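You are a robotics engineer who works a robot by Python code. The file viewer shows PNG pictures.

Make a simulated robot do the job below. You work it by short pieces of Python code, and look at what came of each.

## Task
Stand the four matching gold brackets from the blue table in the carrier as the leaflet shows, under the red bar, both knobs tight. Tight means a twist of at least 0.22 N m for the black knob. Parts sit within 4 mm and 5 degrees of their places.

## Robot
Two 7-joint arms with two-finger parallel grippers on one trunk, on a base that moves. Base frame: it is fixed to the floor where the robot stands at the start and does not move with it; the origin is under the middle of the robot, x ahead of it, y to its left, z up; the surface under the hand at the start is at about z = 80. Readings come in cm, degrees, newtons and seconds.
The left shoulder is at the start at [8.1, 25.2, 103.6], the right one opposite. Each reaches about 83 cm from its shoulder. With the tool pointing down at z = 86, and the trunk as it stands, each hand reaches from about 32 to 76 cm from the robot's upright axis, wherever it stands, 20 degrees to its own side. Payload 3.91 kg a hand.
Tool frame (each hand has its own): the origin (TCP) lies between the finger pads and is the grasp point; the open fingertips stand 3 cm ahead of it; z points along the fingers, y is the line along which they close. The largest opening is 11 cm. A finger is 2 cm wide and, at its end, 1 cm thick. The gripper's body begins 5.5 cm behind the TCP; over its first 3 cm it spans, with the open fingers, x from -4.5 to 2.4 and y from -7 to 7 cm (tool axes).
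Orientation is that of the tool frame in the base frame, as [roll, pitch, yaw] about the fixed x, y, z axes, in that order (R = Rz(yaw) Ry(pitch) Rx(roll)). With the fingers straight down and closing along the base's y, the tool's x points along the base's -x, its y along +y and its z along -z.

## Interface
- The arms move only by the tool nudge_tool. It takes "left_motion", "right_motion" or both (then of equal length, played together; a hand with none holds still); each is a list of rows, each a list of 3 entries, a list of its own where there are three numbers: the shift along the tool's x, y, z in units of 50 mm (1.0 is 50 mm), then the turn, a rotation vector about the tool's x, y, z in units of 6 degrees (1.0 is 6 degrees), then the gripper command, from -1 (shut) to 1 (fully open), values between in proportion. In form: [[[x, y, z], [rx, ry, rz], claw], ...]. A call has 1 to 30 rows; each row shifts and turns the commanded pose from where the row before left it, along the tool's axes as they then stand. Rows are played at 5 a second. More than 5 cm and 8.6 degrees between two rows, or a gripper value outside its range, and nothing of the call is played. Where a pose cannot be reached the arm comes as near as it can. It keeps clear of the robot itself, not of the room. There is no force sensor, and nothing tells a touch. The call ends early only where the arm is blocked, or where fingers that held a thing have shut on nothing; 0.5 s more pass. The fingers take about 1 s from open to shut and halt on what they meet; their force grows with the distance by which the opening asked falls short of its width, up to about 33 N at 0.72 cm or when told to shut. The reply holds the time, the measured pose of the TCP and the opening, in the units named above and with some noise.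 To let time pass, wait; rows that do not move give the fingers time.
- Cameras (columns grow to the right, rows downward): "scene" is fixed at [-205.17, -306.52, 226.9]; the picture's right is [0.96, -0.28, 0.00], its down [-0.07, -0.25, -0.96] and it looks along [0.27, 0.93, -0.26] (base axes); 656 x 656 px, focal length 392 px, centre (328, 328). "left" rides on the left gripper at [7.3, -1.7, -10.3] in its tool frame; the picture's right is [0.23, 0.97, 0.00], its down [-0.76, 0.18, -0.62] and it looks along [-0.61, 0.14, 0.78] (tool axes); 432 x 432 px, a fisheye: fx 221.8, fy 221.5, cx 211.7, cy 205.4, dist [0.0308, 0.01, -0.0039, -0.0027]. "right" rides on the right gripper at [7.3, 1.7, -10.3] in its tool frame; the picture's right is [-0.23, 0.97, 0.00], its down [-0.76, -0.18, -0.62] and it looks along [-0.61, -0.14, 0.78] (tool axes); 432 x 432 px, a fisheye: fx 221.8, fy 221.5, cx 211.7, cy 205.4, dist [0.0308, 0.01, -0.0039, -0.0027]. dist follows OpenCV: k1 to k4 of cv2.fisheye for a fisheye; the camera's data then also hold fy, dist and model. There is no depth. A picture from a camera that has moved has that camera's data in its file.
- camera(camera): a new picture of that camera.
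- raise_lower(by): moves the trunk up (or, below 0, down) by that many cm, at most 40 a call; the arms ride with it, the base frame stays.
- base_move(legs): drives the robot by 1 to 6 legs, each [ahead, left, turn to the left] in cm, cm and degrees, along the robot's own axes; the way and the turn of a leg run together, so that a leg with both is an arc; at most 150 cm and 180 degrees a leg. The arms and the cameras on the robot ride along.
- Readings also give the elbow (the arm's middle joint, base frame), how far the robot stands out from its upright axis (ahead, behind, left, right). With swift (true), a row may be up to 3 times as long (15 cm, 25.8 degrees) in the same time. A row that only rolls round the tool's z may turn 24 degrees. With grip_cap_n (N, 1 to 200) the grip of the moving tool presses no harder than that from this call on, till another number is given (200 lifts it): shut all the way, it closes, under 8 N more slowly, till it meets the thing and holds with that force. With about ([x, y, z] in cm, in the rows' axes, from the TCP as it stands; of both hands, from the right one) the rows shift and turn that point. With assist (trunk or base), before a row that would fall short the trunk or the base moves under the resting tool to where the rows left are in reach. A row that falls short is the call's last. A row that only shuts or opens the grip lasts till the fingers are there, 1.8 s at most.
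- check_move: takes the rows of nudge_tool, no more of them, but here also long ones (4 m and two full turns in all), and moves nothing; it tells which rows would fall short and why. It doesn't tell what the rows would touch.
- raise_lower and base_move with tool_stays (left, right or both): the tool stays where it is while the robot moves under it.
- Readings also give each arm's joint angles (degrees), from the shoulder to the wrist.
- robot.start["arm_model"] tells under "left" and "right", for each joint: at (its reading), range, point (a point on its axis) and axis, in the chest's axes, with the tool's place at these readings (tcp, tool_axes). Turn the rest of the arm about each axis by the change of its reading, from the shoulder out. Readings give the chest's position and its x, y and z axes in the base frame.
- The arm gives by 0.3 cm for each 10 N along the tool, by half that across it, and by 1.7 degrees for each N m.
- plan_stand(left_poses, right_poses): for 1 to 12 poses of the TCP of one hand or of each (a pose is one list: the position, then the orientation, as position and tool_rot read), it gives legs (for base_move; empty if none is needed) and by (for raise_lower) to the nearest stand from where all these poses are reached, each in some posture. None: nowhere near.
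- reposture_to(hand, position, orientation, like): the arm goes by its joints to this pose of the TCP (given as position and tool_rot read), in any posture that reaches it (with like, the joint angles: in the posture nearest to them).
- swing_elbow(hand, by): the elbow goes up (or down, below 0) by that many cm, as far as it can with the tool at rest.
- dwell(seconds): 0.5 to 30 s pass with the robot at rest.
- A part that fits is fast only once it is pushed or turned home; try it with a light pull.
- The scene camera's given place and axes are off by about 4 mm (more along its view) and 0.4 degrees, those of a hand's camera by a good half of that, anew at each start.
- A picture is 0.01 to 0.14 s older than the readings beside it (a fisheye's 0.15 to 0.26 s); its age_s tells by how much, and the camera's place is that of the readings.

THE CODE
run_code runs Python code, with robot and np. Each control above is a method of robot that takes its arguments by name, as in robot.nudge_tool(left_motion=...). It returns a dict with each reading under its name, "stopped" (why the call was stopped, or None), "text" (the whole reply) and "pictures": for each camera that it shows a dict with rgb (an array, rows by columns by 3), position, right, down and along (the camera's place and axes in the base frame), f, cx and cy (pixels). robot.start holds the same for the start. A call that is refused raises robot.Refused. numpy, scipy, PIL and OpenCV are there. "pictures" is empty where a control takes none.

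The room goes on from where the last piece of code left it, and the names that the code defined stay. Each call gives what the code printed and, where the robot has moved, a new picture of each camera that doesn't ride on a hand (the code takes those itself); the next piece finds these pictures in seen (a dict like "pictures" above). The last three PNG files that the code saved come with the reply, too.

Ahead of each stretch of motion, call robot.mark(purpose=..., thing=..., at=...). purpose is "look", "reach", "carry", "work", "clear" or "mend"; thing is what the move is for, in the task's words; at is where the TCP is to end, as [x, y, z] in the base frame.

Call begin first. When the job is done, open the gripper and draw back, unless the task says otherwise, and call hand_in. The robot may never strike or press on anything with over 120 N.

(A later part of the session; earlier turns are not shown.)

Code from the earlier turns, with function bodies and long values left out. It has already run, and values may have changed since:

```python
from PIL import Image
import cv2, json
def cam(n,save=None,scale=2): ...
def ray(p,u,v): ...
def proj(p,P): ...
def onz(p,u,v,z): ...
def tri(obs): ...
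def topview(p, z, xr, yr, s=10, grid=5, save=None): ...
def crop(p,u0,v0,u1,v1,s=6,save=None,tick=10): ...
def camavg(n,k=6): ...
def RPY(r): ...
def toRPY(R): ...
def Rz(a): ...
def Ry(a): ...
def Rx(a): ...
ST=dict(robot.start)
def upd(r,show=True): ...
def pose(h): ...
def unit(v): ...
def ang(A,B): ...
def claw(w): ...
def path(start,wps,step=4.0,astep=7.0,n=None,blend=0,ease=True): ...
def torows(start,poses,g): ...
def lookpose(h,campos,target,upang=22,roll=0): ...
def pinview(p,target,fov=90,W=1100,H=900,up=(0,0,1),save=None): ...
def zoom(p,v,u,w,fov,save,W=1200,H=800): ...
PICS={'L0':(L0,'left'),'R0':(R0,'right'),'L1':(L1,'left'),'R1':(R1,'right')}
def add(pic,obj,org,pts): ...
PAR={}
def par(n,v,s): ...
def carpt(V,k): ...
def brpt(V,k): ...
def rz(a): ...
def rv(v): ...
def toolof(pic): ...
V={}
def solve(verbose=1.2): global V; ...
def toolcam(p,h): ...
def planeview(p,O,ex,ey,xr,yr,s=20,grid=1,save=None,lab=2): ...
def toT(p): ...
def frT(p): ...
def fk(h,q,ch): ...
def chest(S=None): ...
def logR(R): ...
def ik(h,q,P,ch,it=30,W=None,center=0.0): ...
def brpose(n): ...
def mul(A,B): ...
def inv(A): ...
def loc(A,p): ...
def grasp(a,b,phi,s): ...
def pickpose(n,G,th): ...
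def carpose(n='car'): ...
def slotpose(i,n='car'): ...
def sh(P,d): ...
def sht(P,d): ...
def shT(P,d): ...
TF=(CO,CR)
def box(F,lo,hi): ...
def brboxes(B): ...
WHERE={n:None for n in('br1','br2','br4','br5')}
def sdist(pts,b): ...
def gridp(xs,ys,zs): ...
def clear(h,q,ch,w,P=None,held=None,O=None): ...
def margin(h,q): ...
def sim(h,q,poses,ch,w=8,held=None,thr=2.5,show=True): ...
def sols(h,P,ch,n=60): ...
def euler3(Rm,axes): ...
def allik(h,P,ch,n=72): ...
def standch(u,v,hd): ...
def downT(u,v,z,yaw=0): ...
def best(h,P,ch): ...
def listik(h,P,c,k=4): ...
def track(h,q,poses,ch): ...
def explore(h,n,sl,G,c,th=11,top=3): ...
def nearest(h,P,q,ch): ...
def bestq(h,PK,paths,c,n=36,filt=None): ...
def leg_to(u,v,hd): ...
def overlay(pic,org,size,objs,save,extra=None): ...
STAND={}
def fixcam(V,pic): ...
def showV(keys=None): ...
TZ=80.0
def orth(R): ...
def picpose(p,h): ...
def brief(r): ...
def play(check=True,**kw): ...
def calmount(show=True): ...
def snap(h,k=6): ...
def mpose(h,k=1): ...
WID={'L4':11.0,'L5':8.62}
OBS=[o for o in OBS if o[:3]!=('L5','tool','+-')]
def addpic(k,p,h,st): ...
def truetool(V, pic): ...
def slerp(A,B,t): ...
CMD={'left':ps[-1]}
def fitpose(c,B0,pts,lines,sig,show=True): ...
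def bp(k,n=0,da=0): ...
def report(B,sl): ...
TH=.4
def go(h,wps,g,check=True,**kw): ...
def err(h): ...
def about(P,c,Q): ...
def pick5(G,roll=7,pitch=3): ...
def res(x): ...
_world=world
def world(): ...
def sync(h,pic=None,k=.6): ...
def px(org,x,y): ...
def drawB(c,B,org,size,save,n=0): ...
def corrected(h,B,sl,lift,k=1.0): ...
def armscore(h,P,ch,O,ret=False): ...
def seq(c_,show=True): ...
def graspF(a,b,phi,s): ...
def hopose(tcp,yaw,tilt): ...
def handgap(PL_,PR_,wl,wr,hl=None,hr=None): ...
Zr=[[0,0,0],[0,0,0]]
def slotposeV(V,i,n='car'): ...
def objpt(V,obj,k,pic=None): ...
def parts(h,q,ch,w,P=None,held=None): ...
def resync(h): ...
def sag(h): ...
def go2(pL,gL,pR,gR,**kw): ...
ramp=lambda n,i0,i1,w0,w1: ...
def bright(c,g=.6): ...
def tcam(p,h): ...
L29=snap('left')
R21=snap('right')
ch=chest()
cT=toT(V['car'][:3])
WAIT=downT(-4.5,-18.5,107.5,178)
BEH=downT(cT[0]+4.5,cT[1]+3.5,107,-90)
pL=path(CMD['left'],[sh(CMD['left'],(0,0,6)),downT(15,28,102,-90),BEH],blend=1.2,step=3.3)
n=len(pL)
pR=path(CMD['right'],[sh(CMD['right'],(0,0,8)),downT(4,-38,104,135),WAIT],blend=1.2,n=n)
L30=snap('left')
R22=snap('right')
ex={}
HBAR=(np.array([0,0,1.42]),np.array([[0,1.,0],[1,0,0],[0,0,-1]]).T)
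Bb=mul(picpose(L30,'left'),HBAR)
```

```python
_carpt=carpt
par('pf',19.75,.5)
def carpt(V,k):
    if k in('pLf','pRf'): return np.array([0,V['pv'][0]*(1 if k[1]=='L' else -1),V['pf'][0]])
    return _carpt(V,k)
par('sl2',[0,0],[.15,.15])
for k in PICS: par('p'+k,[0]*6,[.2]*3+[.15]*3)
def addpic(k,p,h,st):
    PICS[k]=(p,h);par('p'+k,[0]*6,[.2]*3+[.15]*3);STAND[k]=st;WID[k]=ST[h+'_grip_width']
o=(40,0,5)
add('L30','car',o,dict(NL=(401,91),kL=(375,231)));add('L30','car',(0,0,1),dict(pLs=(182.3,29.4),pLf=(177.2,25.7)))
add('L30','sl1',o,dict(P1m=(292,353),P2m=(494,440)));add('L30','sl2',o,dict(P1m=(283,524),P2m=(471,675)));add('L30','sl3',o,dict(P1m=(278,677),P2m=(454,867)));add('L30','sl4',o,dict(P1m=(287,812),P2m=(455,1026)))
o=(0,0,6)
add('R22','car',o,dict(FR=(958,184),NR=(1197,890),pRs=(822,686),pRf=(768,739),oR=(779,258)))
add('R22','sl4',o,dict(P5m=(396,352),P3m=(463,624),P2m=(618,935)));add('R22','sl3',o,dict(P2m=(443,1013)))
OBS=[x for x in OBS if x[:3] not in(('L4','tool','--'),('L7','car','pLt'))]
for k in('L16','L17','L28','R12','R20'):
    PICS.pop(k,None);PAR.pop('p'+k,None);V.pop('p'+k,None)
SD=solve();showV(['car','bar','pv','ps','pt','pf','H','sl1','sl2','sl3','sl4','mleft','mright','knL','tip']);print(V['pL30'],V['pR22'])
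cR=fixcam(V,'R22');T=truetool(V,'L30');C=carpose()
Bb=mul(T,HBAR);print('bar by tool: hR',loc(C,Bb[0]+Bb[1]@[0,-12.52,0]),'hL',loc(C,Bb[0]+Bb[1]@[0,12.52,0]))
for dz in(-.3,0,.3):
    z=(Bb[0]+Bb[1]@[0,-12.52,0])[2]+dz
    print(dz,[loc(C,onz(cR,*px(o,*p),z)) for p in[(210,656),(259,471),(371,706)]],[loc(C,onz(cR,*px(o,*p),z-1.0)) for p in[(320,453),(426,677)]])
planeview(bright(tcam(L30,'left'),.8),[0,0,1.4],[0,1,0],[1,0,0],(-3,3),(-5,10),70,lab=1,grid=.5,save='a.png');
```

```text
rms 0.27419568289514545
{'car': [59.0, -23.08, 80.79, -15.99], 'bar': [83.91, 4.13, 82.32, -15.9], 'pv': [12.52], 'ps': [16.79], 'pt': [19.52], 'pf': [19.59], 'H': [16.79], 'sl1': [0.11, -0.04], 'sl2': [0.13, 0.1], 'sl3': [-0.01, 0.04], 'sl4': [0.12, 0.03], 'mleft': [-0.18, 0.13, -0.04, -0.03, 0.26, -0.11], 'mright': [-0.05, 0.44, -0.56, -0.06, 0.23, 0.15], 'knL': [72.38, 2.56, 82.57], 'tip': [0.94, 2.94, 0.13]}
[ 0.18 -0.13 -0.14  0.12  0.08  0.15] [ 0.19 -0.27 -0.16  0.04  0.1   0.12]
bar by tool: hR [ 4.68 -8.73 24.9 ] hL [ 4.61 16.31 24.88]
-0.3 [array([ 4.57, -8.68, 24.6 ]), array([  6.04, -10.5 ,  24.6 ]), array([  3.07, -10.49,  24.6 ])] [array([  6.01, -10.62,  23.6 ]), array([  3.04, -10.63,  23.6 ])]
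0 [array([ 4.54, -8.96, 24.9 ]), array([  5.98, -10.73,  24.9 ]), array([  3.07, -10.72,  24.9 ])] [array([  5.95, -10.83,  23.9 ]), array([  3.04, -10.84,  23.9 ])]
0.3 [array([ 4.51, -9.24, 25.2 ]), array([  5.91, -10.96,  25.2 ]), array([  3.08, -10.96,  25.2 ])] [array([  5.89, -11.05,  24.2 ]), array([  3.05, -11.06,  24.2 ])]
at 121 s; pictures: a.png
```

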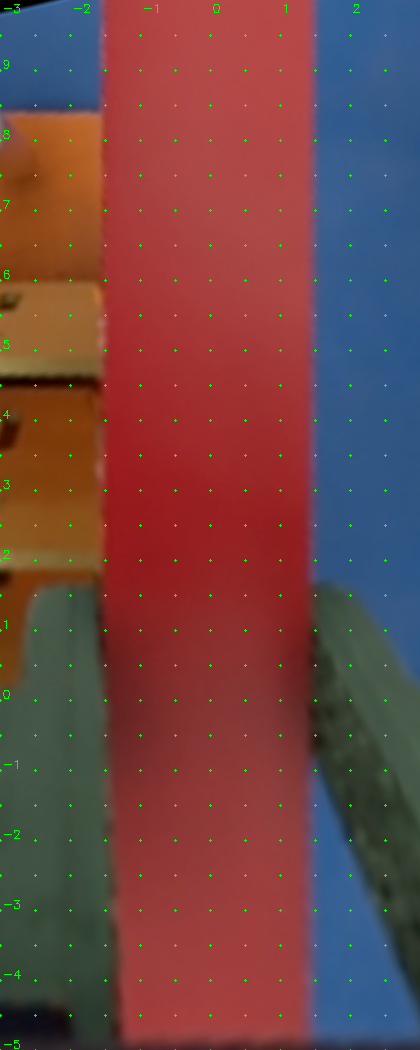

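```python
C0=CMD['left']
r=go('left',[shT(C0,(-4.2,-3.5,-2.2)),shT(C0,(-4.57,-3.76,-3.65))],-1,step=1.8,blend=.5)
L31=snap('left');R23=snap('right');addpic('L31',L31,'left','sB');addpic('R23',R23,'right','sB')
V['pL31']=V['pL30'].copy();V['pR23']=V['pR22'].copy()
ex['hR']=C[0]+C[1]@[0,-12.52,21.1]
overlay('L31',(60,0,5),(260,220),['car'],'a.png',ex)
overlay('R23',(0,0,6),(210,170),['car'],'b.png',ex)
```

```text
t 122.7 stopped None
left [ -0.32  -0.02 103.52] [180.0, 0.2, 74.2] w 2.97 [126.9, 17.3, -90.4, 93.0, 100.6, -92.1, -11.9] elb [ -9.  30. 121.]
right [ -4.31 -18.38 107.4 ] [-180.0, 0.0, -18.1] w 3.71 [126.8, 38.0, -82.2, 109.4, 102.9, -100.6, -106.8] elb [-17. -46. 120.]
  > left joints allow a turn about the tool's z of: [160.0, -210.0]
left meas-cmd (table axes) [0.06 0.12 0.05] rot [-0.13 -0.06  0.16]
L31 (60, 0, 5) {'car.NR': (327, 859), 'car.FL': (1203, 151), 'car.FR': (907, 969), 'car.kR': (333, 775), 'car.kL': (406, 108), 'car.oL': (1167, 292), 'car.oR': (944, 896), 'car.f1': (529, 243), 'car.f2': (498, 422), 'car.f3': (473, 590), 'car.f4': (455, 742), 'car.r1': (1043, 409), 'car.r2': (988, 573), 'car.r3': (936, 725), 'car.r4': (888, 861), 'car.pRb': (671, 873), 'car.pLb': (865, 107), '1P1': (320, 221), '1P2': (668, 281), '1P3': (1100, 400), '2P1': (297, 427), '2P2': (604, 584), '2P3': (1001, 677), '2P5': (1234, 806), '3P1': (284, 617), '3P2': (559, 841), '3P3': (913, 913), '3P5': (1130, 1008), '4P1': (280, 785), '4P2': (529, 1044)}
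R23 (0, 0, 6) {'car.NR': (1199, 890), 'car.FL': (176, 605), 'car.FR': (962, 185), 'car.kR': (1046, 934), 'car.oL': (227, 570), 'car.oR': (782, 259), 'car.f1': (491, 1006), 'car.f2': (603, 963), 'car.f3': (729, 917), 'car.f4': (870, 869), 'car.r1': (311, 615), 'car.r2': (427, 545), 'car.r3': (561, 472), 'car.r4': (713, 398), 'car.pRb': (1001, 527), 'car.pRs': (821, 686), 'car.pRt': (767, 737), 'car.pLb': (335, 817), '1P3': (36, 896), '2P3': (146, 818), '2P5': (67, 590), '3P2': (443, 1005), '3P3': (286, 728), '3P5': (211, 475), '4P2': (619, 935), '4P3': (463, 627), '4P5': (396, 347), 'hR': (729, 774)}
at 123 s; pictures: scene, a.png, b.png
```

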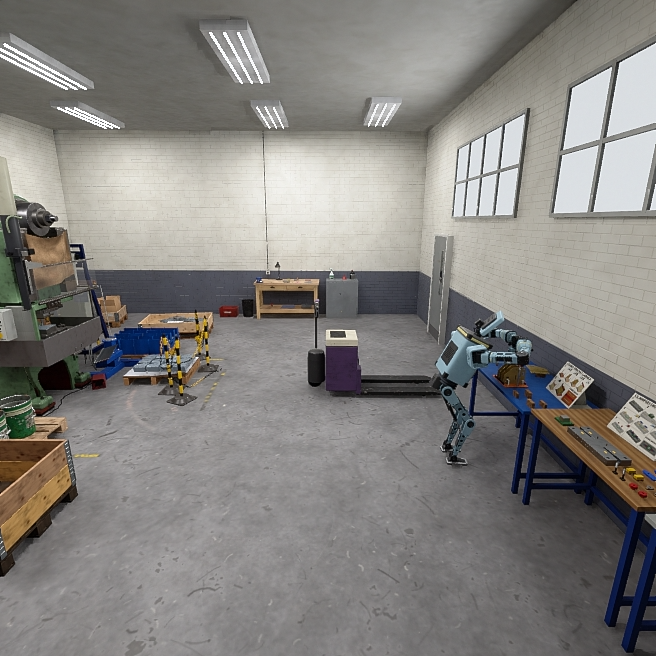

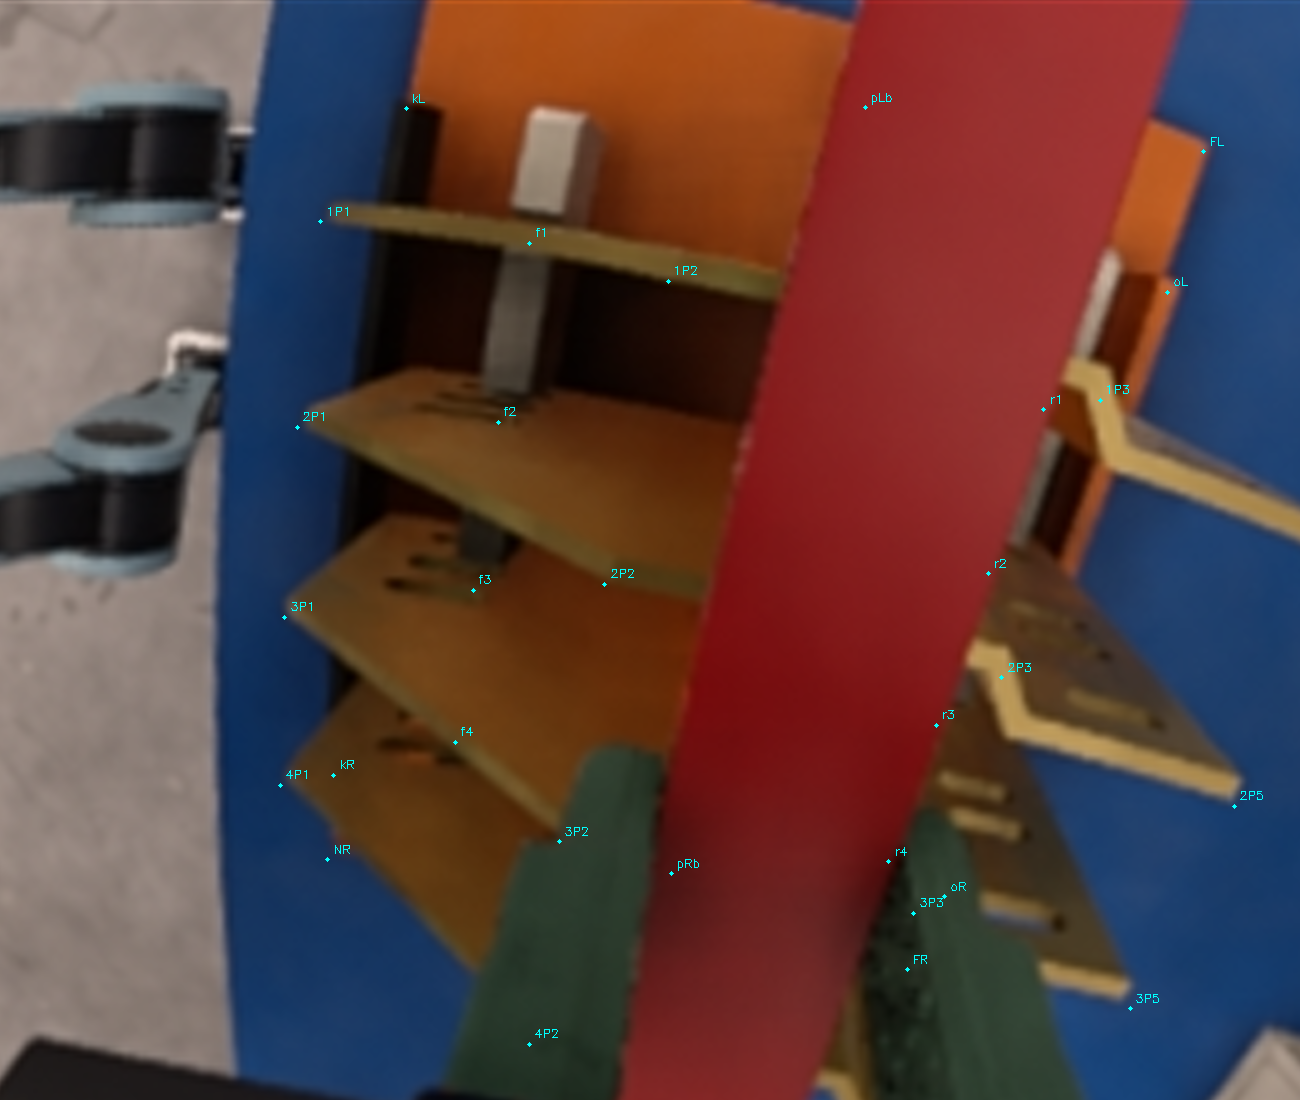

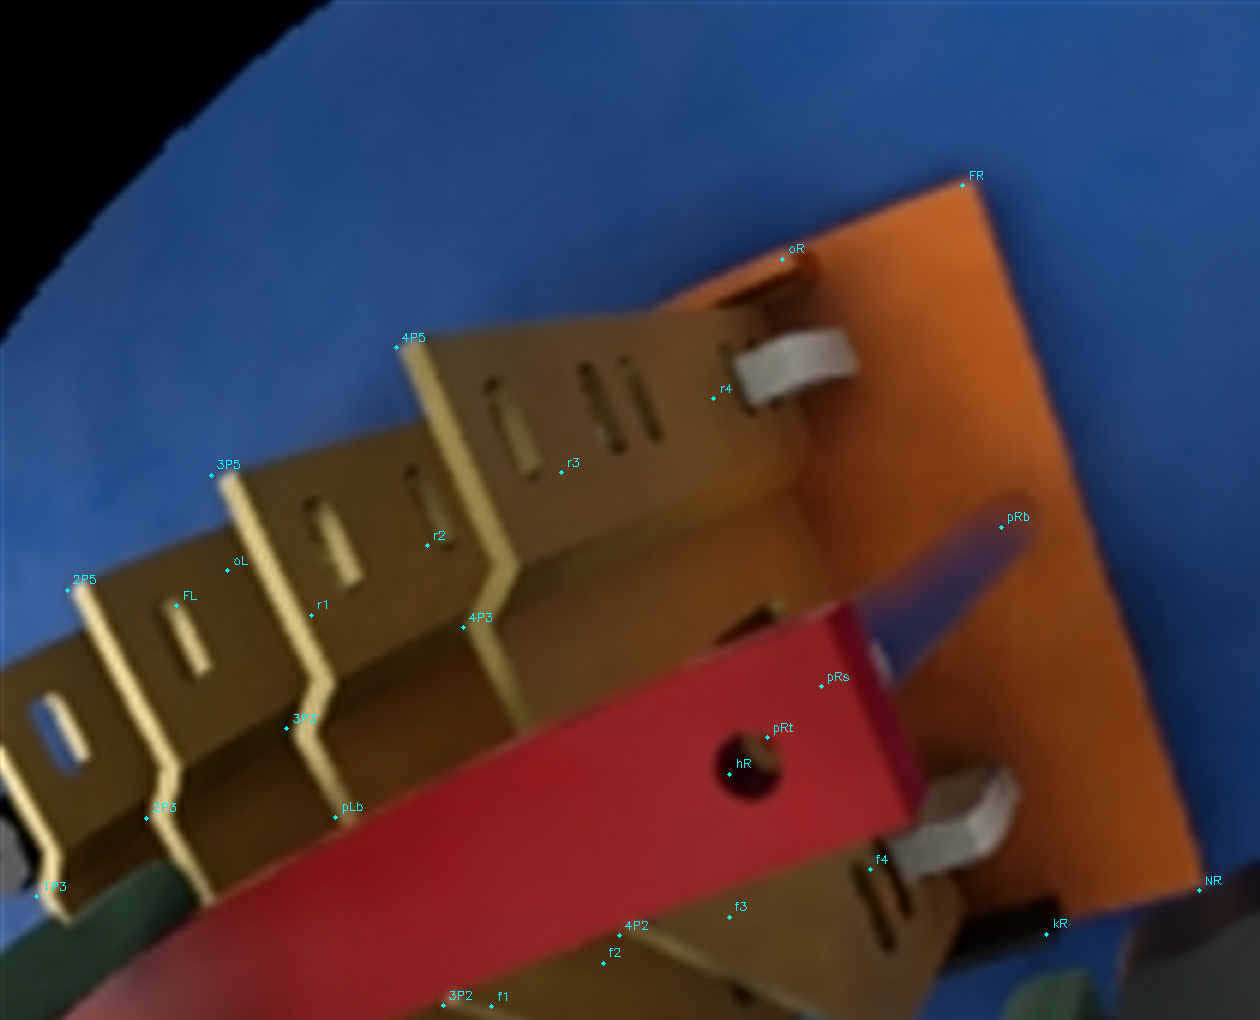

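```python
o=(0,0,6)
add('R23','car',o,dict(FR=(974,175),NR=(1207,882)));add('R23','sl4',o,dict(P5m=(412,341),P4m=(505,568),P3m=(477,614)));add('R23','sl3',o,dict(P5m=(229,474),P4m=(324,684),P3m=(303,733)));add('R23','sl2',o,dict(P5m=(79,587),P4m=(171,771),P3m=(157,818)));add('R23','sl1',o,dict(P4m=(54,852),P3m=(46,895)))
o2=(60,0,5)
add('L31','car',o2,dict(FL=(1209,143),oL=(1172,279),kL=(409,101)));add('L31','sl1',o2,dict(P1m=(323,212),P3m=(1095,378),P4m=(1118,455)));add('L31','sl2',o2,dict(P1m=(298,417),P3m=(995,658),P4m=(1017,723),P5m=(1238,789)));add('L31','sl3',o2,dict(P1m=(283,607),P5m=(1129,990)));add('L31','sl4',o2,dict(P1m=(283,775)))
SD=solve();showV(['car','pv','ps','pf','H','sl1','sl2','sl3','sl4']);print(V['pL31'],V['pR23'])
cR=fixcam(V,'R23');T=truetool(V,'L31');C=carpose();cL=fixcam(V,'L31')
Bb=mul(T,HBAR);print('bar by tool: hR',loc(C,Bb[0]+Bb[1]@[0,-12.52,0]),'hL',loc(C,Bb[0]+Bb[1]@[0,12.52,0]))
for dz in(-.3,0,.3):
    z=(Bb[0]+Bb[1]@[0,-12.52,0])[2]+dz
    print(dz,[loc(C,onz(cR,*px(o,*p),z)) for p in[(748,766),(829,614),(909,820)]])
planeview(bright(cL,.8),C[0]+[0,0,Bb[0][2]-C[0][2]],C[1][:,0],C[1][:,1],(-3,3),(-5,10),70,lab=1,grid=.5,save='a.png')
planeview(bright(cR,.8),C[0]+[0,0,Bb[0][2]-C[0][2]-.15],C[1][:,0],C[1][:,1],(-3,3),(-15,0),70,lab=1,grid=.5,save='b.png');
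```

```text
rms 0.2896064738834548
('R22', 'sl4', 'P3m', 77.16666666666667, 104.0) [0.25 1.32]
('R23', 'sl4', 'P3m', 79.5, 102.33333333333333) [0.21 1.7 ]
{'car': [58.97, -23.07, 80.79, -15.99], 'pv': [12.53], 'ps': [16.79], 'pf': [19.61], 'H': [16.79], 'sl1': [0.09, -0.04], 'sl2': [0.07, 0.0], 'sl3': [-0.04, 0.02], 'sl4': [0.11, 0.02]}
[ 0.11  0.08 -0.06  0.03 -0.11  0.19] [ 0.01 -0.19 -0.11 -0.09 -0.02  0.05]
bar by tool: hR [  0.1  -12.67  21.3 ] hL [ 0.1  12.37 21.26]
-0.3 [array([ -0.04, -12.51,  21.  ]), array([  1.48, -14.42,  21.  ]), array([ -1.51, -14.34,  21.  ])]
0 [array([  0.02, -12.66,  21.3 ]), array([  1.52, -14.53,  21.3 ]), array([ -1.42, -14.46,  21.3 ])]
0.3 [array([  0.08, -12.8 ,  21.6 ]), array([  1.55, -14.64,  21.6 ]), array([ -1.34, -14.57,  21.6 ])]
at 123 s; pictures: a.png, b.png
```

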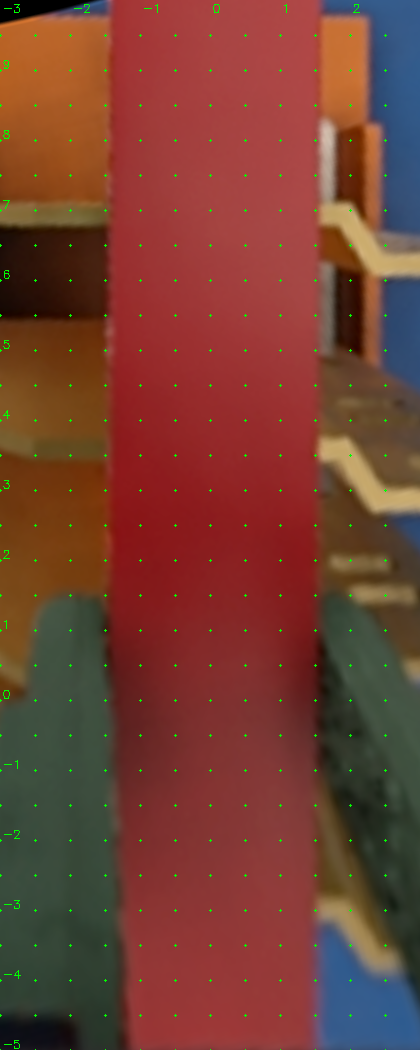

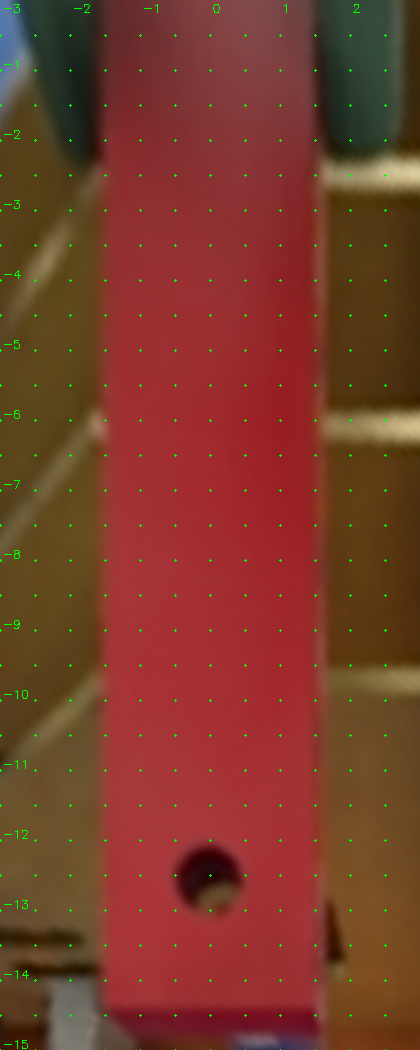

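```python
C0=CMD['left'];e0=sag('left')
r=go('left',[shT(C0,(-.04,.07,-.4)),shT(C0,(-.04,.07,-1.7))],-1,step=.5)
e1=sag('left');print('sag',e0,e1)
if e1-e0<.25 and not r['stopped']:
    r=go('left',[shT(C0,(-.04,.07,-3.8))],-1,step=.6);print('sag',sag('left'))
L32=snap('left');R24=snap('right');addpic('R24',R24,'right','sB');V['pR24']=V['pR23'].copy()
ex['hR']=C[0]+C[1]@[0,-12.52,17.65]
overlay('R24',(0,0,6),(210,170),['car'],'b.png',ex)
crop(L32,60,0,320,220,5,'a.png',tick=0);
```

```text
t 124.1 stopped None
left [ -0.27   0.19 101.74] [180.0, 0.2, 74.2] w 2.97 [125.3, 17.6, -91.2, 93.8, 99.0, -90.8, -11.7] elb [ -9.  30. 120.]
right [ -4.31 -18.38 107.4 ] [-180.0, 0.0, -18.1] w 3.71 [126.8, 38.0, -82.2, 109.4, 102.9, -100.6, -106.8] elb [-17. -46. 120.]
  > left joints allow a turn about the tool's z of: [160.0, -210.0]
left meas-cmd (table axes) [ 0.09  0.15 -0.03] rot [-0.23 -0.08  0.12]
sag 0.11092370558287712 0.03239379342285531
t 125.3 stopped None
left [ -0.3    0.21 100.33] [179.9, 0.2, 74.2] w 2.97 [123.8, 17.7, -91.8, 94.1, 97.4, -89.8, -11.6] elb [ -9.  29. 119.]
right [ -4.49 -18.31 107.38] [-180.0, 0.0, -18.1] w 3.71 [126.7, 38.0, -82.2, 109.4, 102.9, -100.6, -106.8] elb [-17. -46. 120.]
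  > left joints allow a turn about the tool's z of: [160.0, -210.0]
left meas-cmd (table axes) [0.09 0.13 0.7 ] rot [-0.11 -0.17  0.03]
sag 0.7414994769047354
R24 (0, 0, 6) {'car.NR': (1210, 888), 'car.FL': (182, 602), 'car.FR': (973, 180), 'car.kR': (1057, 931), 'car.oL': (233, 567), 'car.oR': (793, 254), 'car.f1': (499, 1004), 'car.f2': (611, 961), 'car.f3': (738, 915), 'car.f4': (880, 867), 'car.r1': (318, 612), 'car.r2': (435, 541), 'car.r3': (570, 468), 'car.r4': (724, 394), 'car.pRb': (1012, 523), 'car.pRs': (836, 682), 'car.pRt': (783, 734), 'car.pLb': (342, 814), '1P3': (42, 893), '2P3': (154, 814), '2P5': (74, 585), '3P2': (453, 1002), '3P3': (295, 723), '3P5': (219, 468), '4P2': (631, 931), '4P3': (474, 621), '4P5': (407, 340), 'hR': (821, 697)}
at 125 s; pictures: scene, b.png, a.png
```

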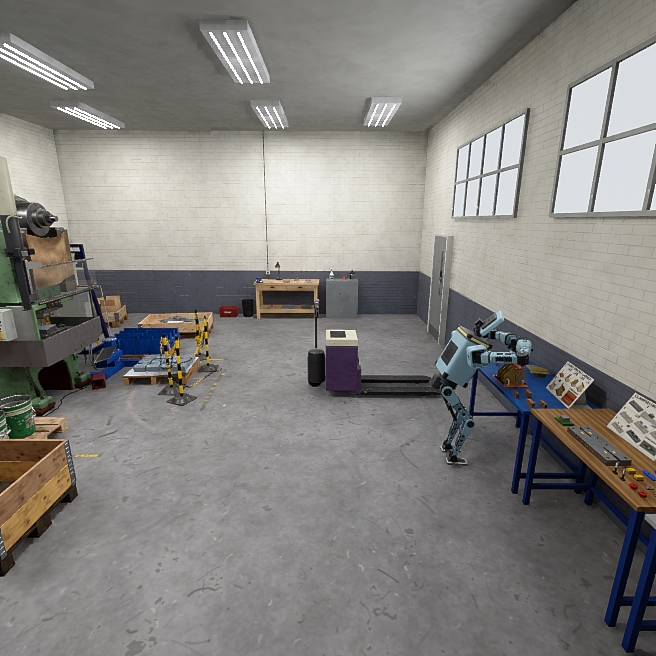

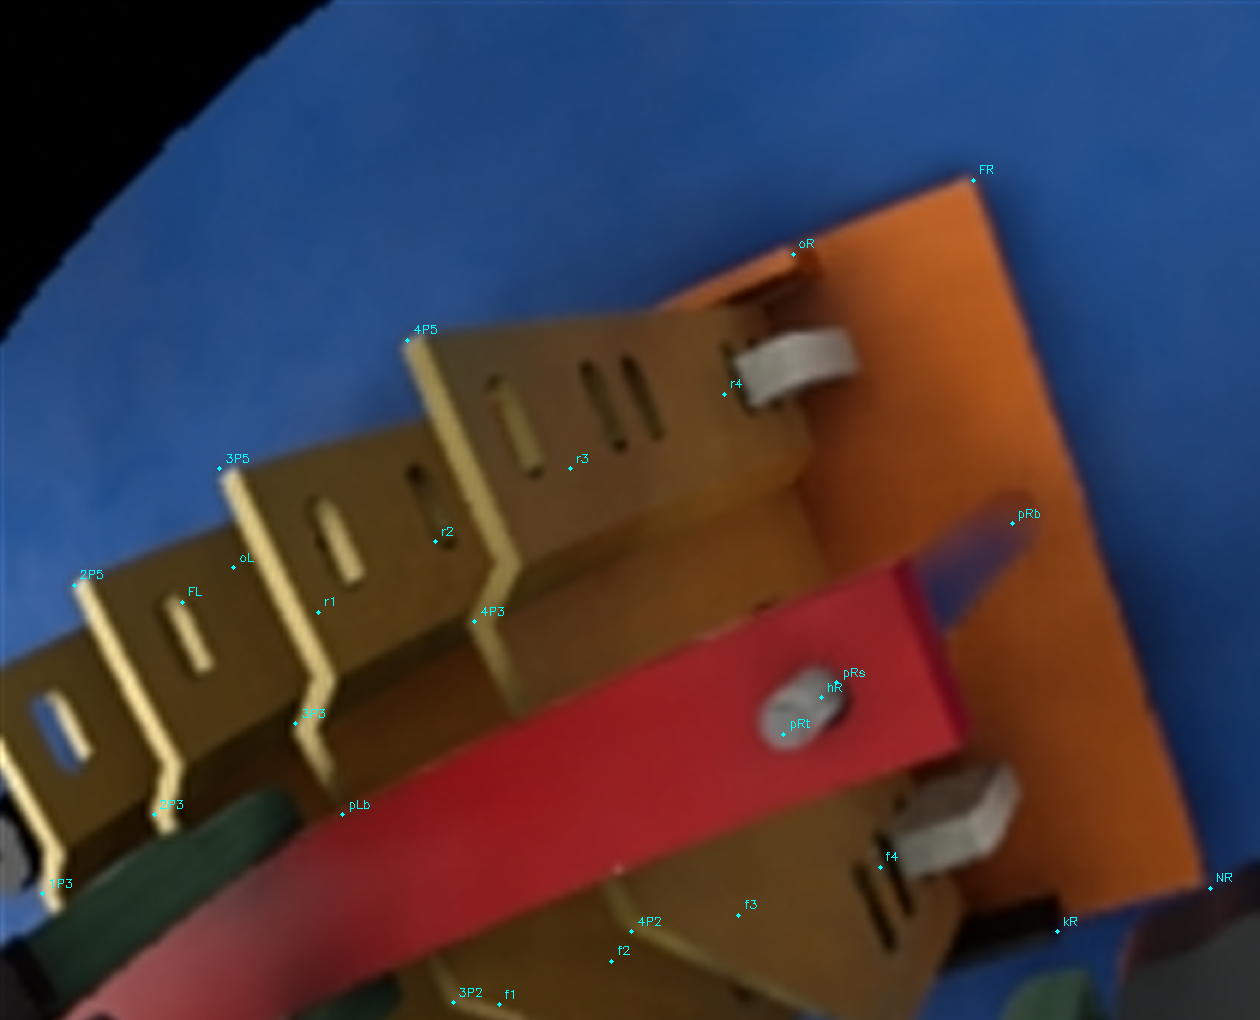

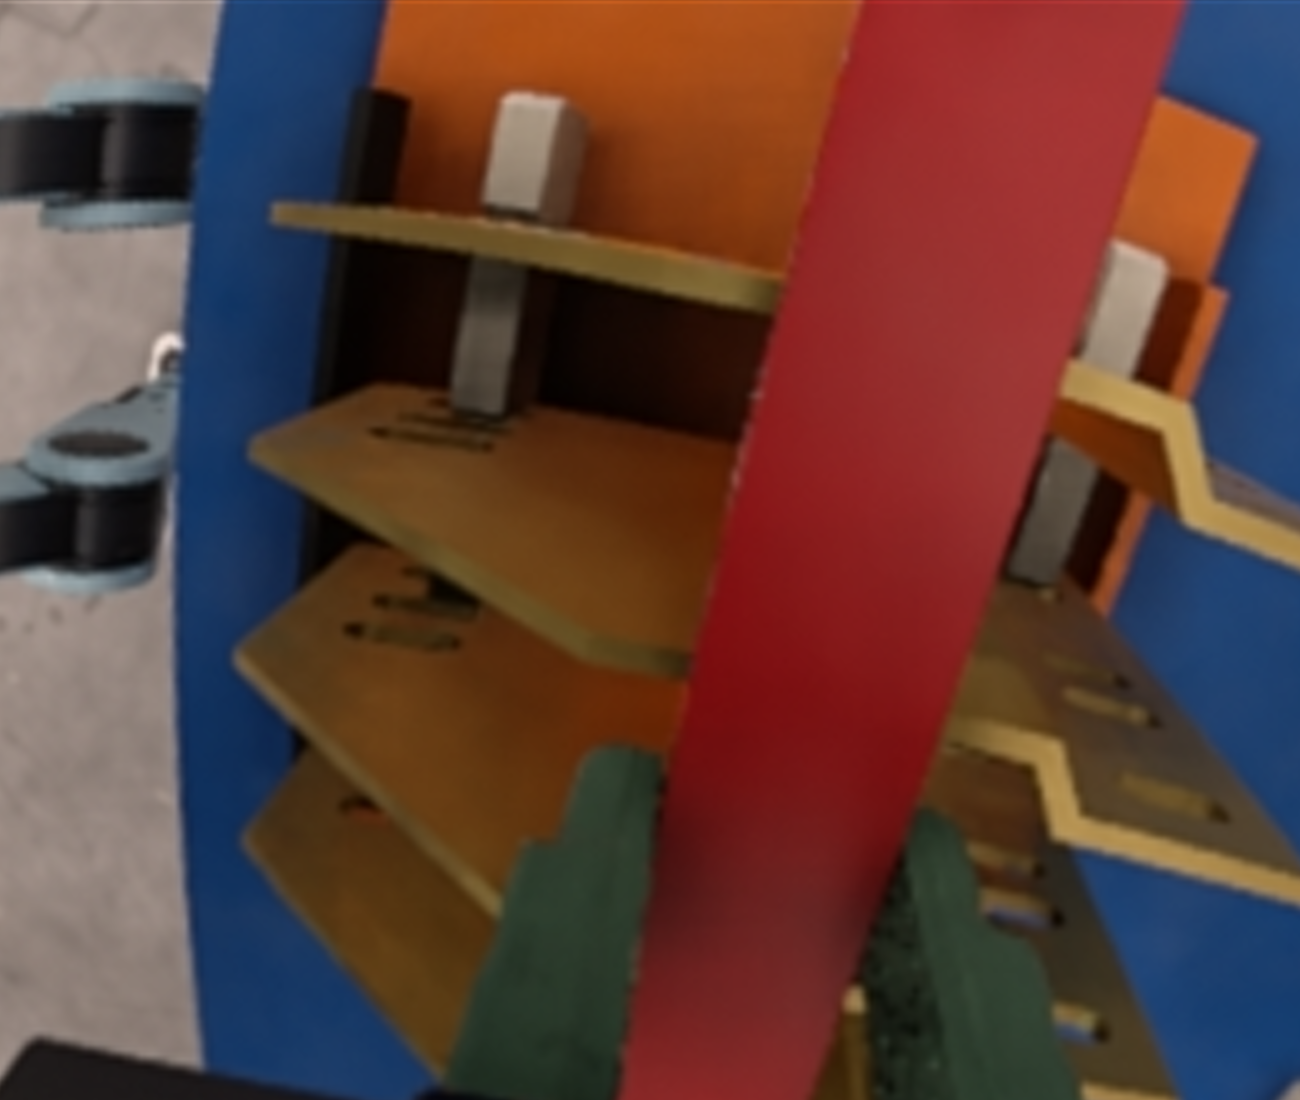

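```python
for z in(17.5,17.8,18.1,18.4):
    print(z,[loc(C,onz(cR,*px(o,*p),C[0][2]+z)) for p in[(814,701),(893,562),(964,744)]])
print('stud tip',loc(C,onz(cR,*px(o,782,727),C[0][2]+19.6)))
c22=fixcam(V,'R22')
for t in(.8,1.0,1.2): print(t,[loc(C,onz(c22,*px(o,*p),C[0][2]+24.75)) for p in[(259,471),(371,706)]],[loc(C,onz(c22,*px(o,*p),C[0][2]+24.75-t)) for p in[(320,453),(426,677)]])
S4=camavg('scene',10);crop(S4,485,345,540,395,18,'a.png',5)
planeview(bright(tcam(R24,'right')),[0,0,1.35],[0,1,0],[1,0,0],(-4,4),(-3,3),100,lab=1,save='b.png');
```

```text
17.5 [array([ -0.11, -12.33,  17.5 ]), array([  1.52, -14.37,  17.5 ]), array([ -1.58, -14.37,  17.5 ])]
17.8 [array([ -0.06, -12.45,  17.8 ]), array([  1.54, -14.47,  17.8 ]), array([ -1.51, -14.47,  17.8 ])]
18.1 [array([ -0.01, -12.58,  18.1 ]), array([  1.57, -14.56,  18.1 ]), array([ -1.44, -14.56,  18.1 ])]
18.4 [array([  0.04, -12.7 ,  18.4 ]), array([  1.6 , -14.65,  18.4 ]), array([ -1.37, -14.65,  18.4 ])]
stud tip [  0.05 -12.58  19.6 ]
0.8 [array([  6.02, -10.6 ,  24.75]), array([  3.07, -10.59,  24.75])] [array([  5.95, -10.85,  23.95]), array([  3.04, -10.87,  23.95])]
1.0 [array([  6.02, -10.6 ,  24.75]), array([  3.07, -10.59,  24.75])] [array([  5.99, -10.71,  23.75]), array([  3.04, -10.73,  23.75])]
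1.2 [array([  6.02, -10.6 ,  24.75]), array([  3.07, -10.59,  24.75])] [array([  6.03, -10.57,  23.55]), array([  3.03, -10.58,  23.55])]
at 125 s; pictures: a.png, b.png
```

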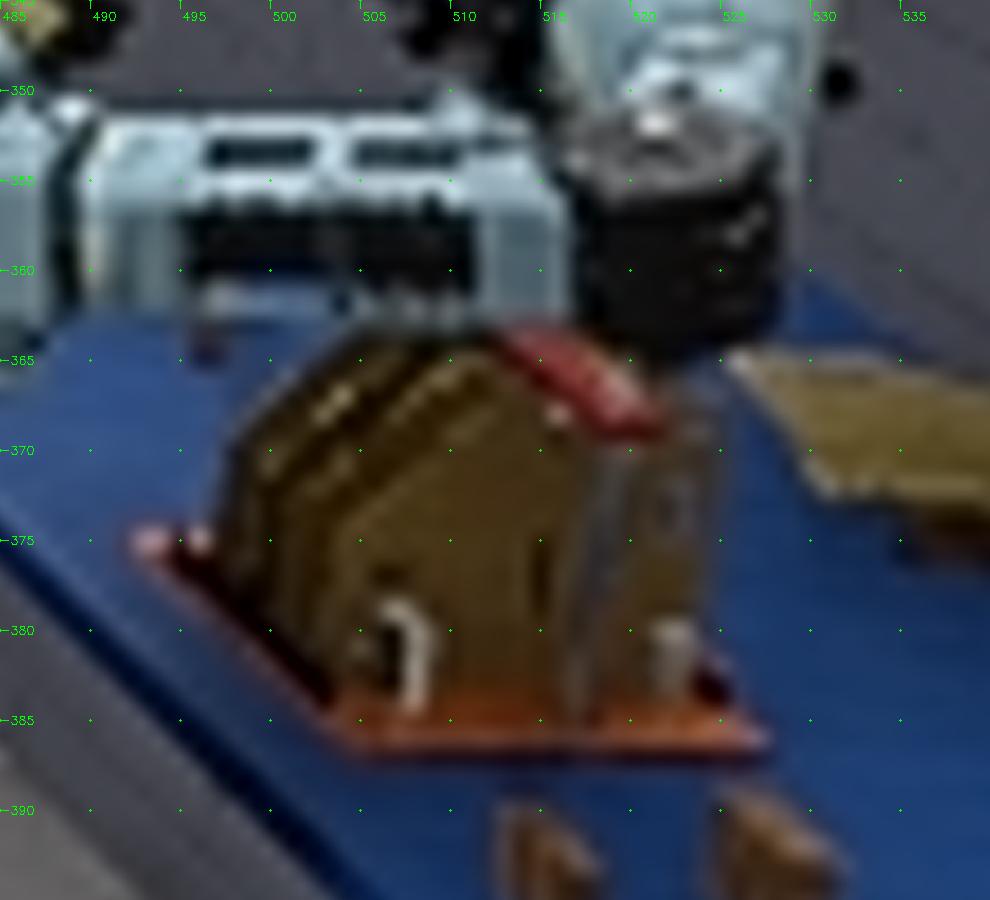

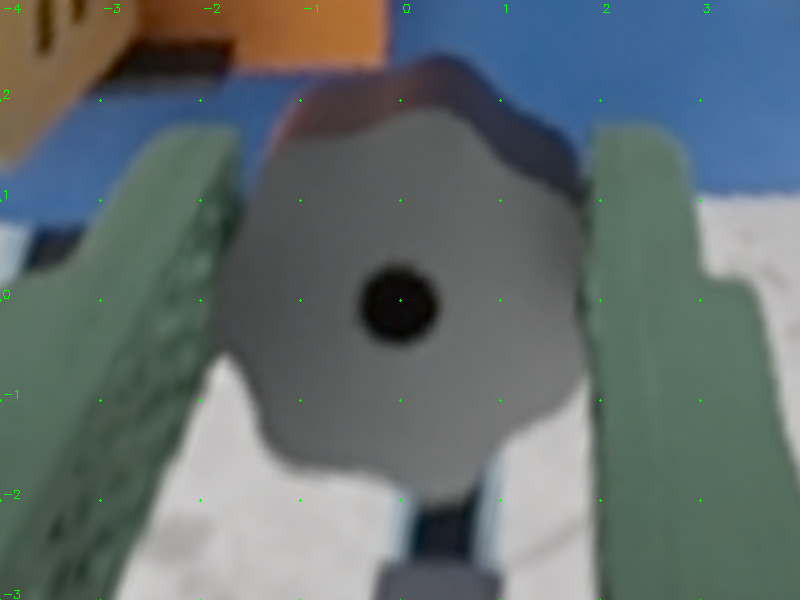

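```python
pl=camavg('left',4);pr=camavg('right',4)
Image.fromarray(np.hstack([cv2.resize(bright(pl)['rgb'],None,fx=2,fy=2,interpolation=cv2.INTER_CUBIC),cv2.resize(bright(pr)['rgb'],None,fx=2,fy=2,interpolation=cv2.INTER_CUBIC)])).save('a.png')
for h in ['left','right']:
    print(toT(CMD[h][0]),toT(pose(h)[0]));err(h)
print({k:np.round(v,2) for k,v in V.items() if k.startswith('kn') or k in ('car','sB','mleft','mright')})
```

```text
[-0.39 -0.03 99.55] [ -0.3    0.21 100.33]
left meas-cmd (table axes) [0.09 0.13 0.7 ] rot [-0.11 -0.17  0.03]
[ -4.5 -18.5 107.5] [ -4.49 -18.31 107.38]
right meas-cmd (table axes) [-0.13  0.15 -0.17] rot [ 0.05 -0.1  -0.29]
{'mleft': array([-0.17,  0.13, -0.06, -0.05,  0.24, -0.09]), 'mright': array([-0.05,  0.43, -0.6 , -0.09,  0.24,  0.15]), 'car': array([ 58.97, -23.07,  80.79, -15.99]), 'knL': array([72.37,  2.56, 82.58]), 'knR': array([ 56.14, -74.28,  82.52]), 'sB': array([-0.01, -0.02,  0.03])}
at 125 s; pictures: a.png
```

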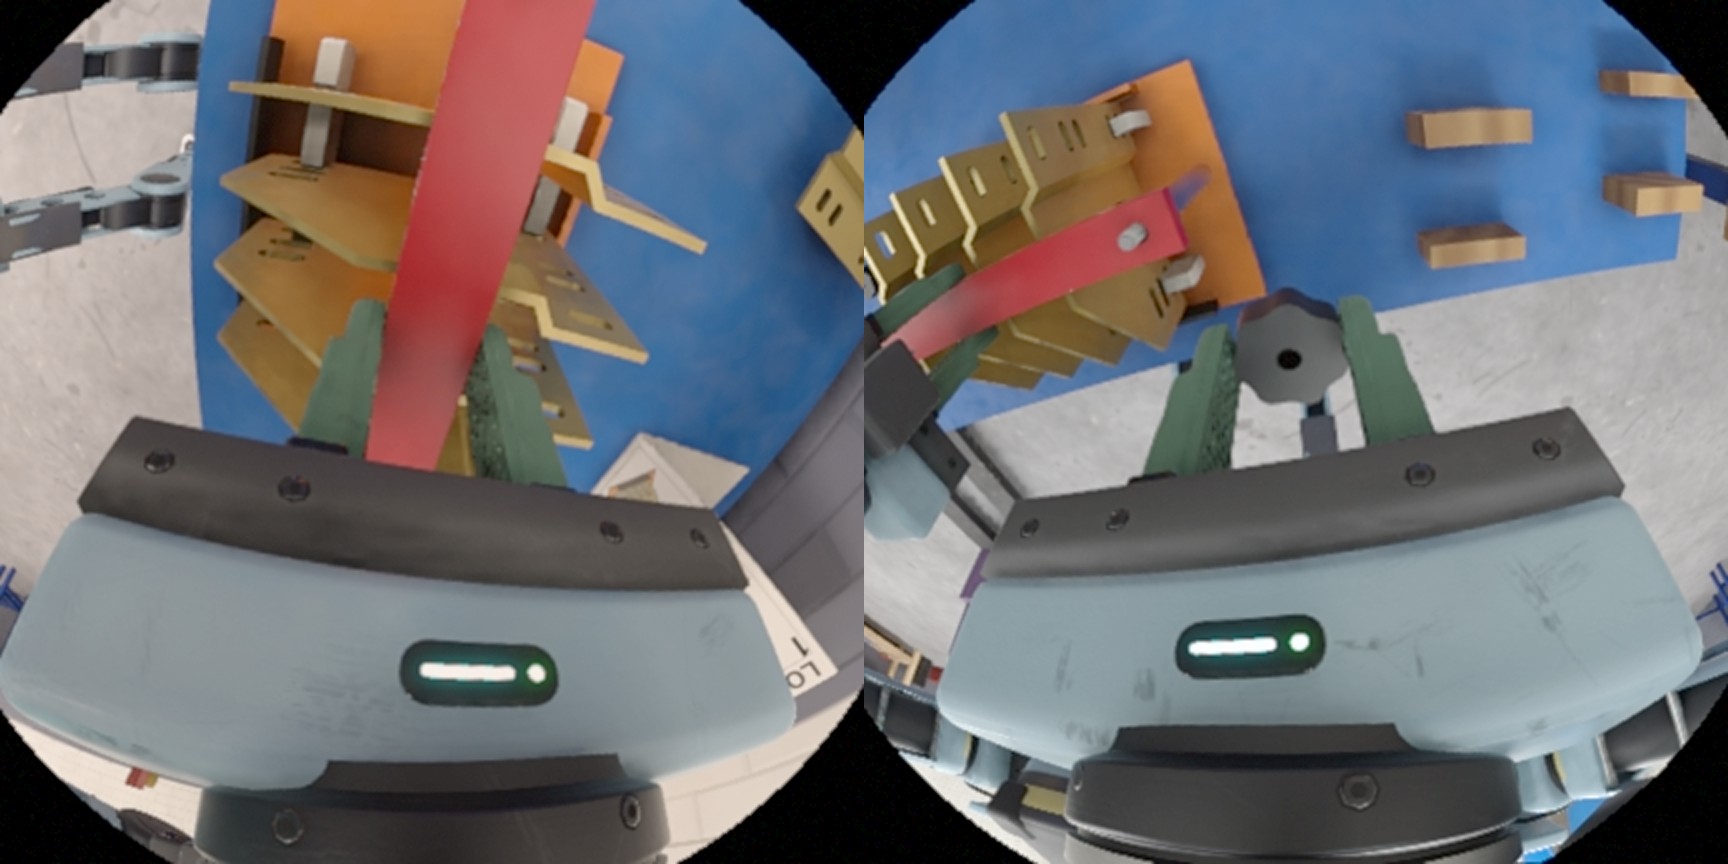

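```python
def world():
    O=_world();O['wood']=[box(TF,(-15.6,-200,81.5),(47,-64.2,85.7))]
    C=carpose();O['bar']=[box(C,(-1.5,-14.3,16.0),(1.5,14.3,18.0))]
    O['knobs']=[box(TF,(3.55,26.5,TZ),(7.55,30.5,82.6))]
    return O
C=carpose()
STUD={'left':C[0]+C[1]@np.array([0,12.53,19.6]),'right':C[0]+C[1]@np.array([0,-12.53,19.6])}
print({h:toT(STUD[h]) for h in STUD}, toT(V['knL']),TZ,WHERE)
L0=CMD['left'];Lrel=sh(L0,[0,0,.75])
pre=[sh(L0,[0,0,.45]),Lrel,Lrel]
gpre=[-1,claw(4.2),claw(5.5)]
wl=[downT(-.3,1.5,106.5,-82),downT(3.5,24,106.5,-42),downT(5.3,28.3,92,-16)]
pL=pre+path(Lrel,wl,step=4,astep=7,blend=1.0)
gL=gpre+[claw(6)]*(len(pL)-3)
print(len(pL));
for P in pL: print(toT(P[0]).round(1),end=' ')
print()
qL=sim('left',ST['left_joint angles'],pL[4:],chest(),w=6,thr=4)
qL2=sim('left',qL,path(pL[-1],[downT(5.55,28.5,83.85,-16)]),chest(),w=6,thr=4)
s=toT(STUD['left'])
qL3=sim('left',qL2,path(downT(5.55,28.5,83.85,-16),[downT(5,27,100,10),downT(s[0]+1,s[1]+3,107,40),downT(s[0],s[1],104,45)],blend=1),chest(),w=4,thr=4)
qL4=sim('left',qL3,[downT(s[0],s[1],104,45-a) for a in range(0,321,20)],chest(),w=4,thr=4)
s=toT(STUD['right'])
Rh=sht(downT(s[0],s[1],106.0,222),[-1.4,0,0])
pR=path(CMD['right'],[Rh],n=9)
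pR=[CMD['right']]*(len(pL)-len(pR))+pR
qR=sim('right',ST['right_joint angles'],pR,chest(),w=4,thr=4)
qR2=sim('right',qR,[downT(s[0],s[1],104,222-a) for a in range(0,321,20)],chest(),w=4,thr=4)
print([handgap(a,b,6,4)[0] for a,b in zip(pL,pR)])
print(robot.check_move(left_motion=torows(CMD['left'],pL,gL),right_motion=torows(CMD['right'],pR,-1))['text'])
print({h:[j['range'] for j in robot.start['arm_model'][h]['joints']] if 'joints' in robot.start['arm_model'][h] else robot.start['arm_model'][h].keys() for h in ['left','right']})
```

```text
{'left': array([ -0.29,  12.69, 100.39]), 'right': array([ -0.3 , -12.37, 100.39])} [ 5.54 28.5  82.58] 80.0 {'br1': 1, 'br2': 2, 'br4': 3, 'br5': 4}
16
[ -0.4  -0.  100. ] [ -0.4  -0.  100.3] [ -0.4  -0.  100.3] [ -0.4   0.4 102.1] [ -0.2   1.8 105. ] [  0.2   4.4 106.4] [  0.8   8.  106.5] [  1.4  11.6 106.5] [  2.   15.3 106.5] [  2.6  18.9 106.5] [  3.2  22.2 106.1] [  3.8  24.5 104.1] [  4.2  25.7 100.8] [ 4.6 26.7 97.3] [ 5.1 27.8 93.8] [ 5.3 28.3 92. ] 
 q [118.  53. -99.  95.  91. -83.  28.] err 0.000 marg 18.0 J6 jstep 6 elbowT [-19.  47. 115.] {('finger', 'posts'): 2.9, ('finger', 'bar'): 3.5}
 q [ 111.   50. -102.   91.   86.  -74.   27.] err 0.000 marg 34.0 J6 jstep 3 elbowT [-18.  47. 112.] {('finger', 'table'): 0.8, ('finger', 'knobs'): 0.6}
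 q [131.  37. -94. 104. 103. -92. 114.] err 0.000 marg 20.0 J6 jstep 11 elbowT [-14.  40. 121.] {('finger', 'table'): 2.7, ('finger', 'posts'): 1.7, ('finger', 'bar'): 2.2, ('finger', 'knobs'): 0.1}
 q [ 109.   30.  -65.  119.   92. -115. -172.] err 0.370 marg 0.0 J6 jstep 36 elbowT [-11.  37. 112.] {('finger', 'posts'): 1.7, ('finger', 'bar'): 2.2, ('finger', 'br1'): 3.9}
 q [ 123.   28.  -81.  100.   99. -101. -151.] err 0.000 marg 14.0 J6 jstep 6 elbowT [-14. -41. 119.] {('finger', 'posts'): 2.8}
 q [ 135.   26. -101.   98.  107.  -86.  166.] err 0.000 marg 6.0 J7 jstep 20 elbowT [-15. -40. 124.] {('finger', 'posts'): 1.7, ('finger', 'bar'): 2.2, ('finger', 'br5'): 3.9}
[8.2, 8.1, 8.1, 8.2, 9.4, 11.8, 15.2, 18.5, 21.4, 24.4, 26.9, 28.4, 29.1, 30.1, 31.7, 32.6]
every row is in reach
{'left': dict_keys(['at', 'range', 'point', 'axis', 'slides', 'tcp', 'tool_axes']), 'right': dict_keys(['at', 'range', 'point', 'axis', 'slides', 'tcp', 'tool_axes'])}
at 125 s; pictures: scene
```

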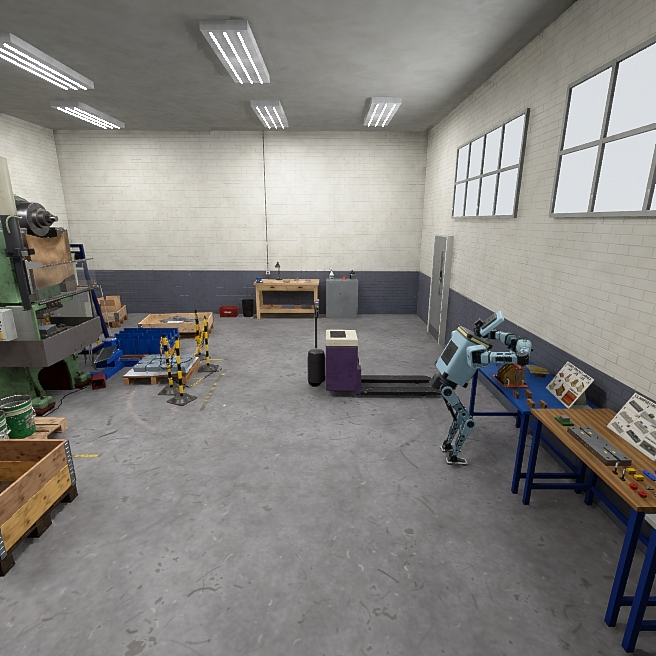

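```python
wl=[downT(-.3,1.5,106.5,-82),downT(3.5,24,106.5,-26),downT(5.3,28.3,92,10)]
pL=pre+path(Lrel,wl,step=4,astep=8,blend=1.0)
gL=gpre+[claw(6)]*(len(pL)-3)
pR=path(CMD['right'],[Rh],n=9)
pR=[CMD['right']]*(len(pL)-len(pR))+pR
print(len(pL),min(handgap(a,b,6,4)[0] for a,b in zip(pL,pR)))
qL=sim('left',ST['left_joint angles'],pL[4:],chest(),w=6,thr=4)
robot.mark(purpose='clear',thing='red bar',at=pL[4][0].round(1).tolist())
robot.mark(purpose='reach',thing='left black knob',at=frT([5.55,28.5,83.85]).round(1).tolist())
r=go2(pL,gL,pR,-1)
pl=snap('left');pr=snap('right')
Image.fromarray(np.hstack([cv2.resize(bright(pl)['rgb'],None,fx=2,fy=2,interpolation=cv2.INTER_CUBIC),cv2.resize(bright(pr)['rgb'],None,fx=2,fy=2,interpolation=cv2.INTER_CUBIC)])).save('a.png')
zz=mpose('left',3)[0][2]-82.57
planeview(bright(tcam(pl,'left')),[0,0,zz],[0,1,0],[1,0,0],(-4,4),(-3,3),100,lab=1,save='b.png')
print(zz,sorted(PICS))
```

```text
18 8.1
 q [ 119.   52. -101.   95.   91.  -82.   54.] err 0.000 marg 18.0 J6 jstep 6 elbowT [-19.  47. 115.] {('finger', 'posts'): 2.9, ('finger', 'bar'): 3.5}
t 129.7 stopped None
left [ 5.47 28.46 91.99] [179.9, 0.1, 173.9] w 5.95 [120.4, 52.6, -101.8, 95.2, 91.8, -81.3, 54.2] elb [-18.  47. 115.]
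right [ -1.15 -13.22 105.99] [179.8, 0.3, 26.0] w 3.71 [122.6, 27.5, -80.4, 99.7, 98.0, -101.8, -150.6] elb [-13. -41. 119.]
  > left joints allow a turn about the tool's z of: [220.0, -110.0]
  > right joints allow a turn about the tool's z of: [330.0, -20.0]
left meas-cmd (table axes) [0.03 0.04 0.05] rot [ 0.06 -0.1  -0.14]
right meas-cmd (table axes) [-0.11 -0.11  0.07] rot [-0.4   0.16 -0.04]
9.478246805029471 ['L0', 'L1', 'L10', 'L19', 'L21', 'L22', 'L23', 'L25', 'L27', 'L3', 'L30', 'L31', 'L4', 'L5', 'L7', 'R0', 'R10', 'R11', 'R14', 'R16', 'R17', 'R19', 'R22', 'R23', 'R24', 'R4', 'R5']
at 130 s; pictures: scene, a.png, b.png
```

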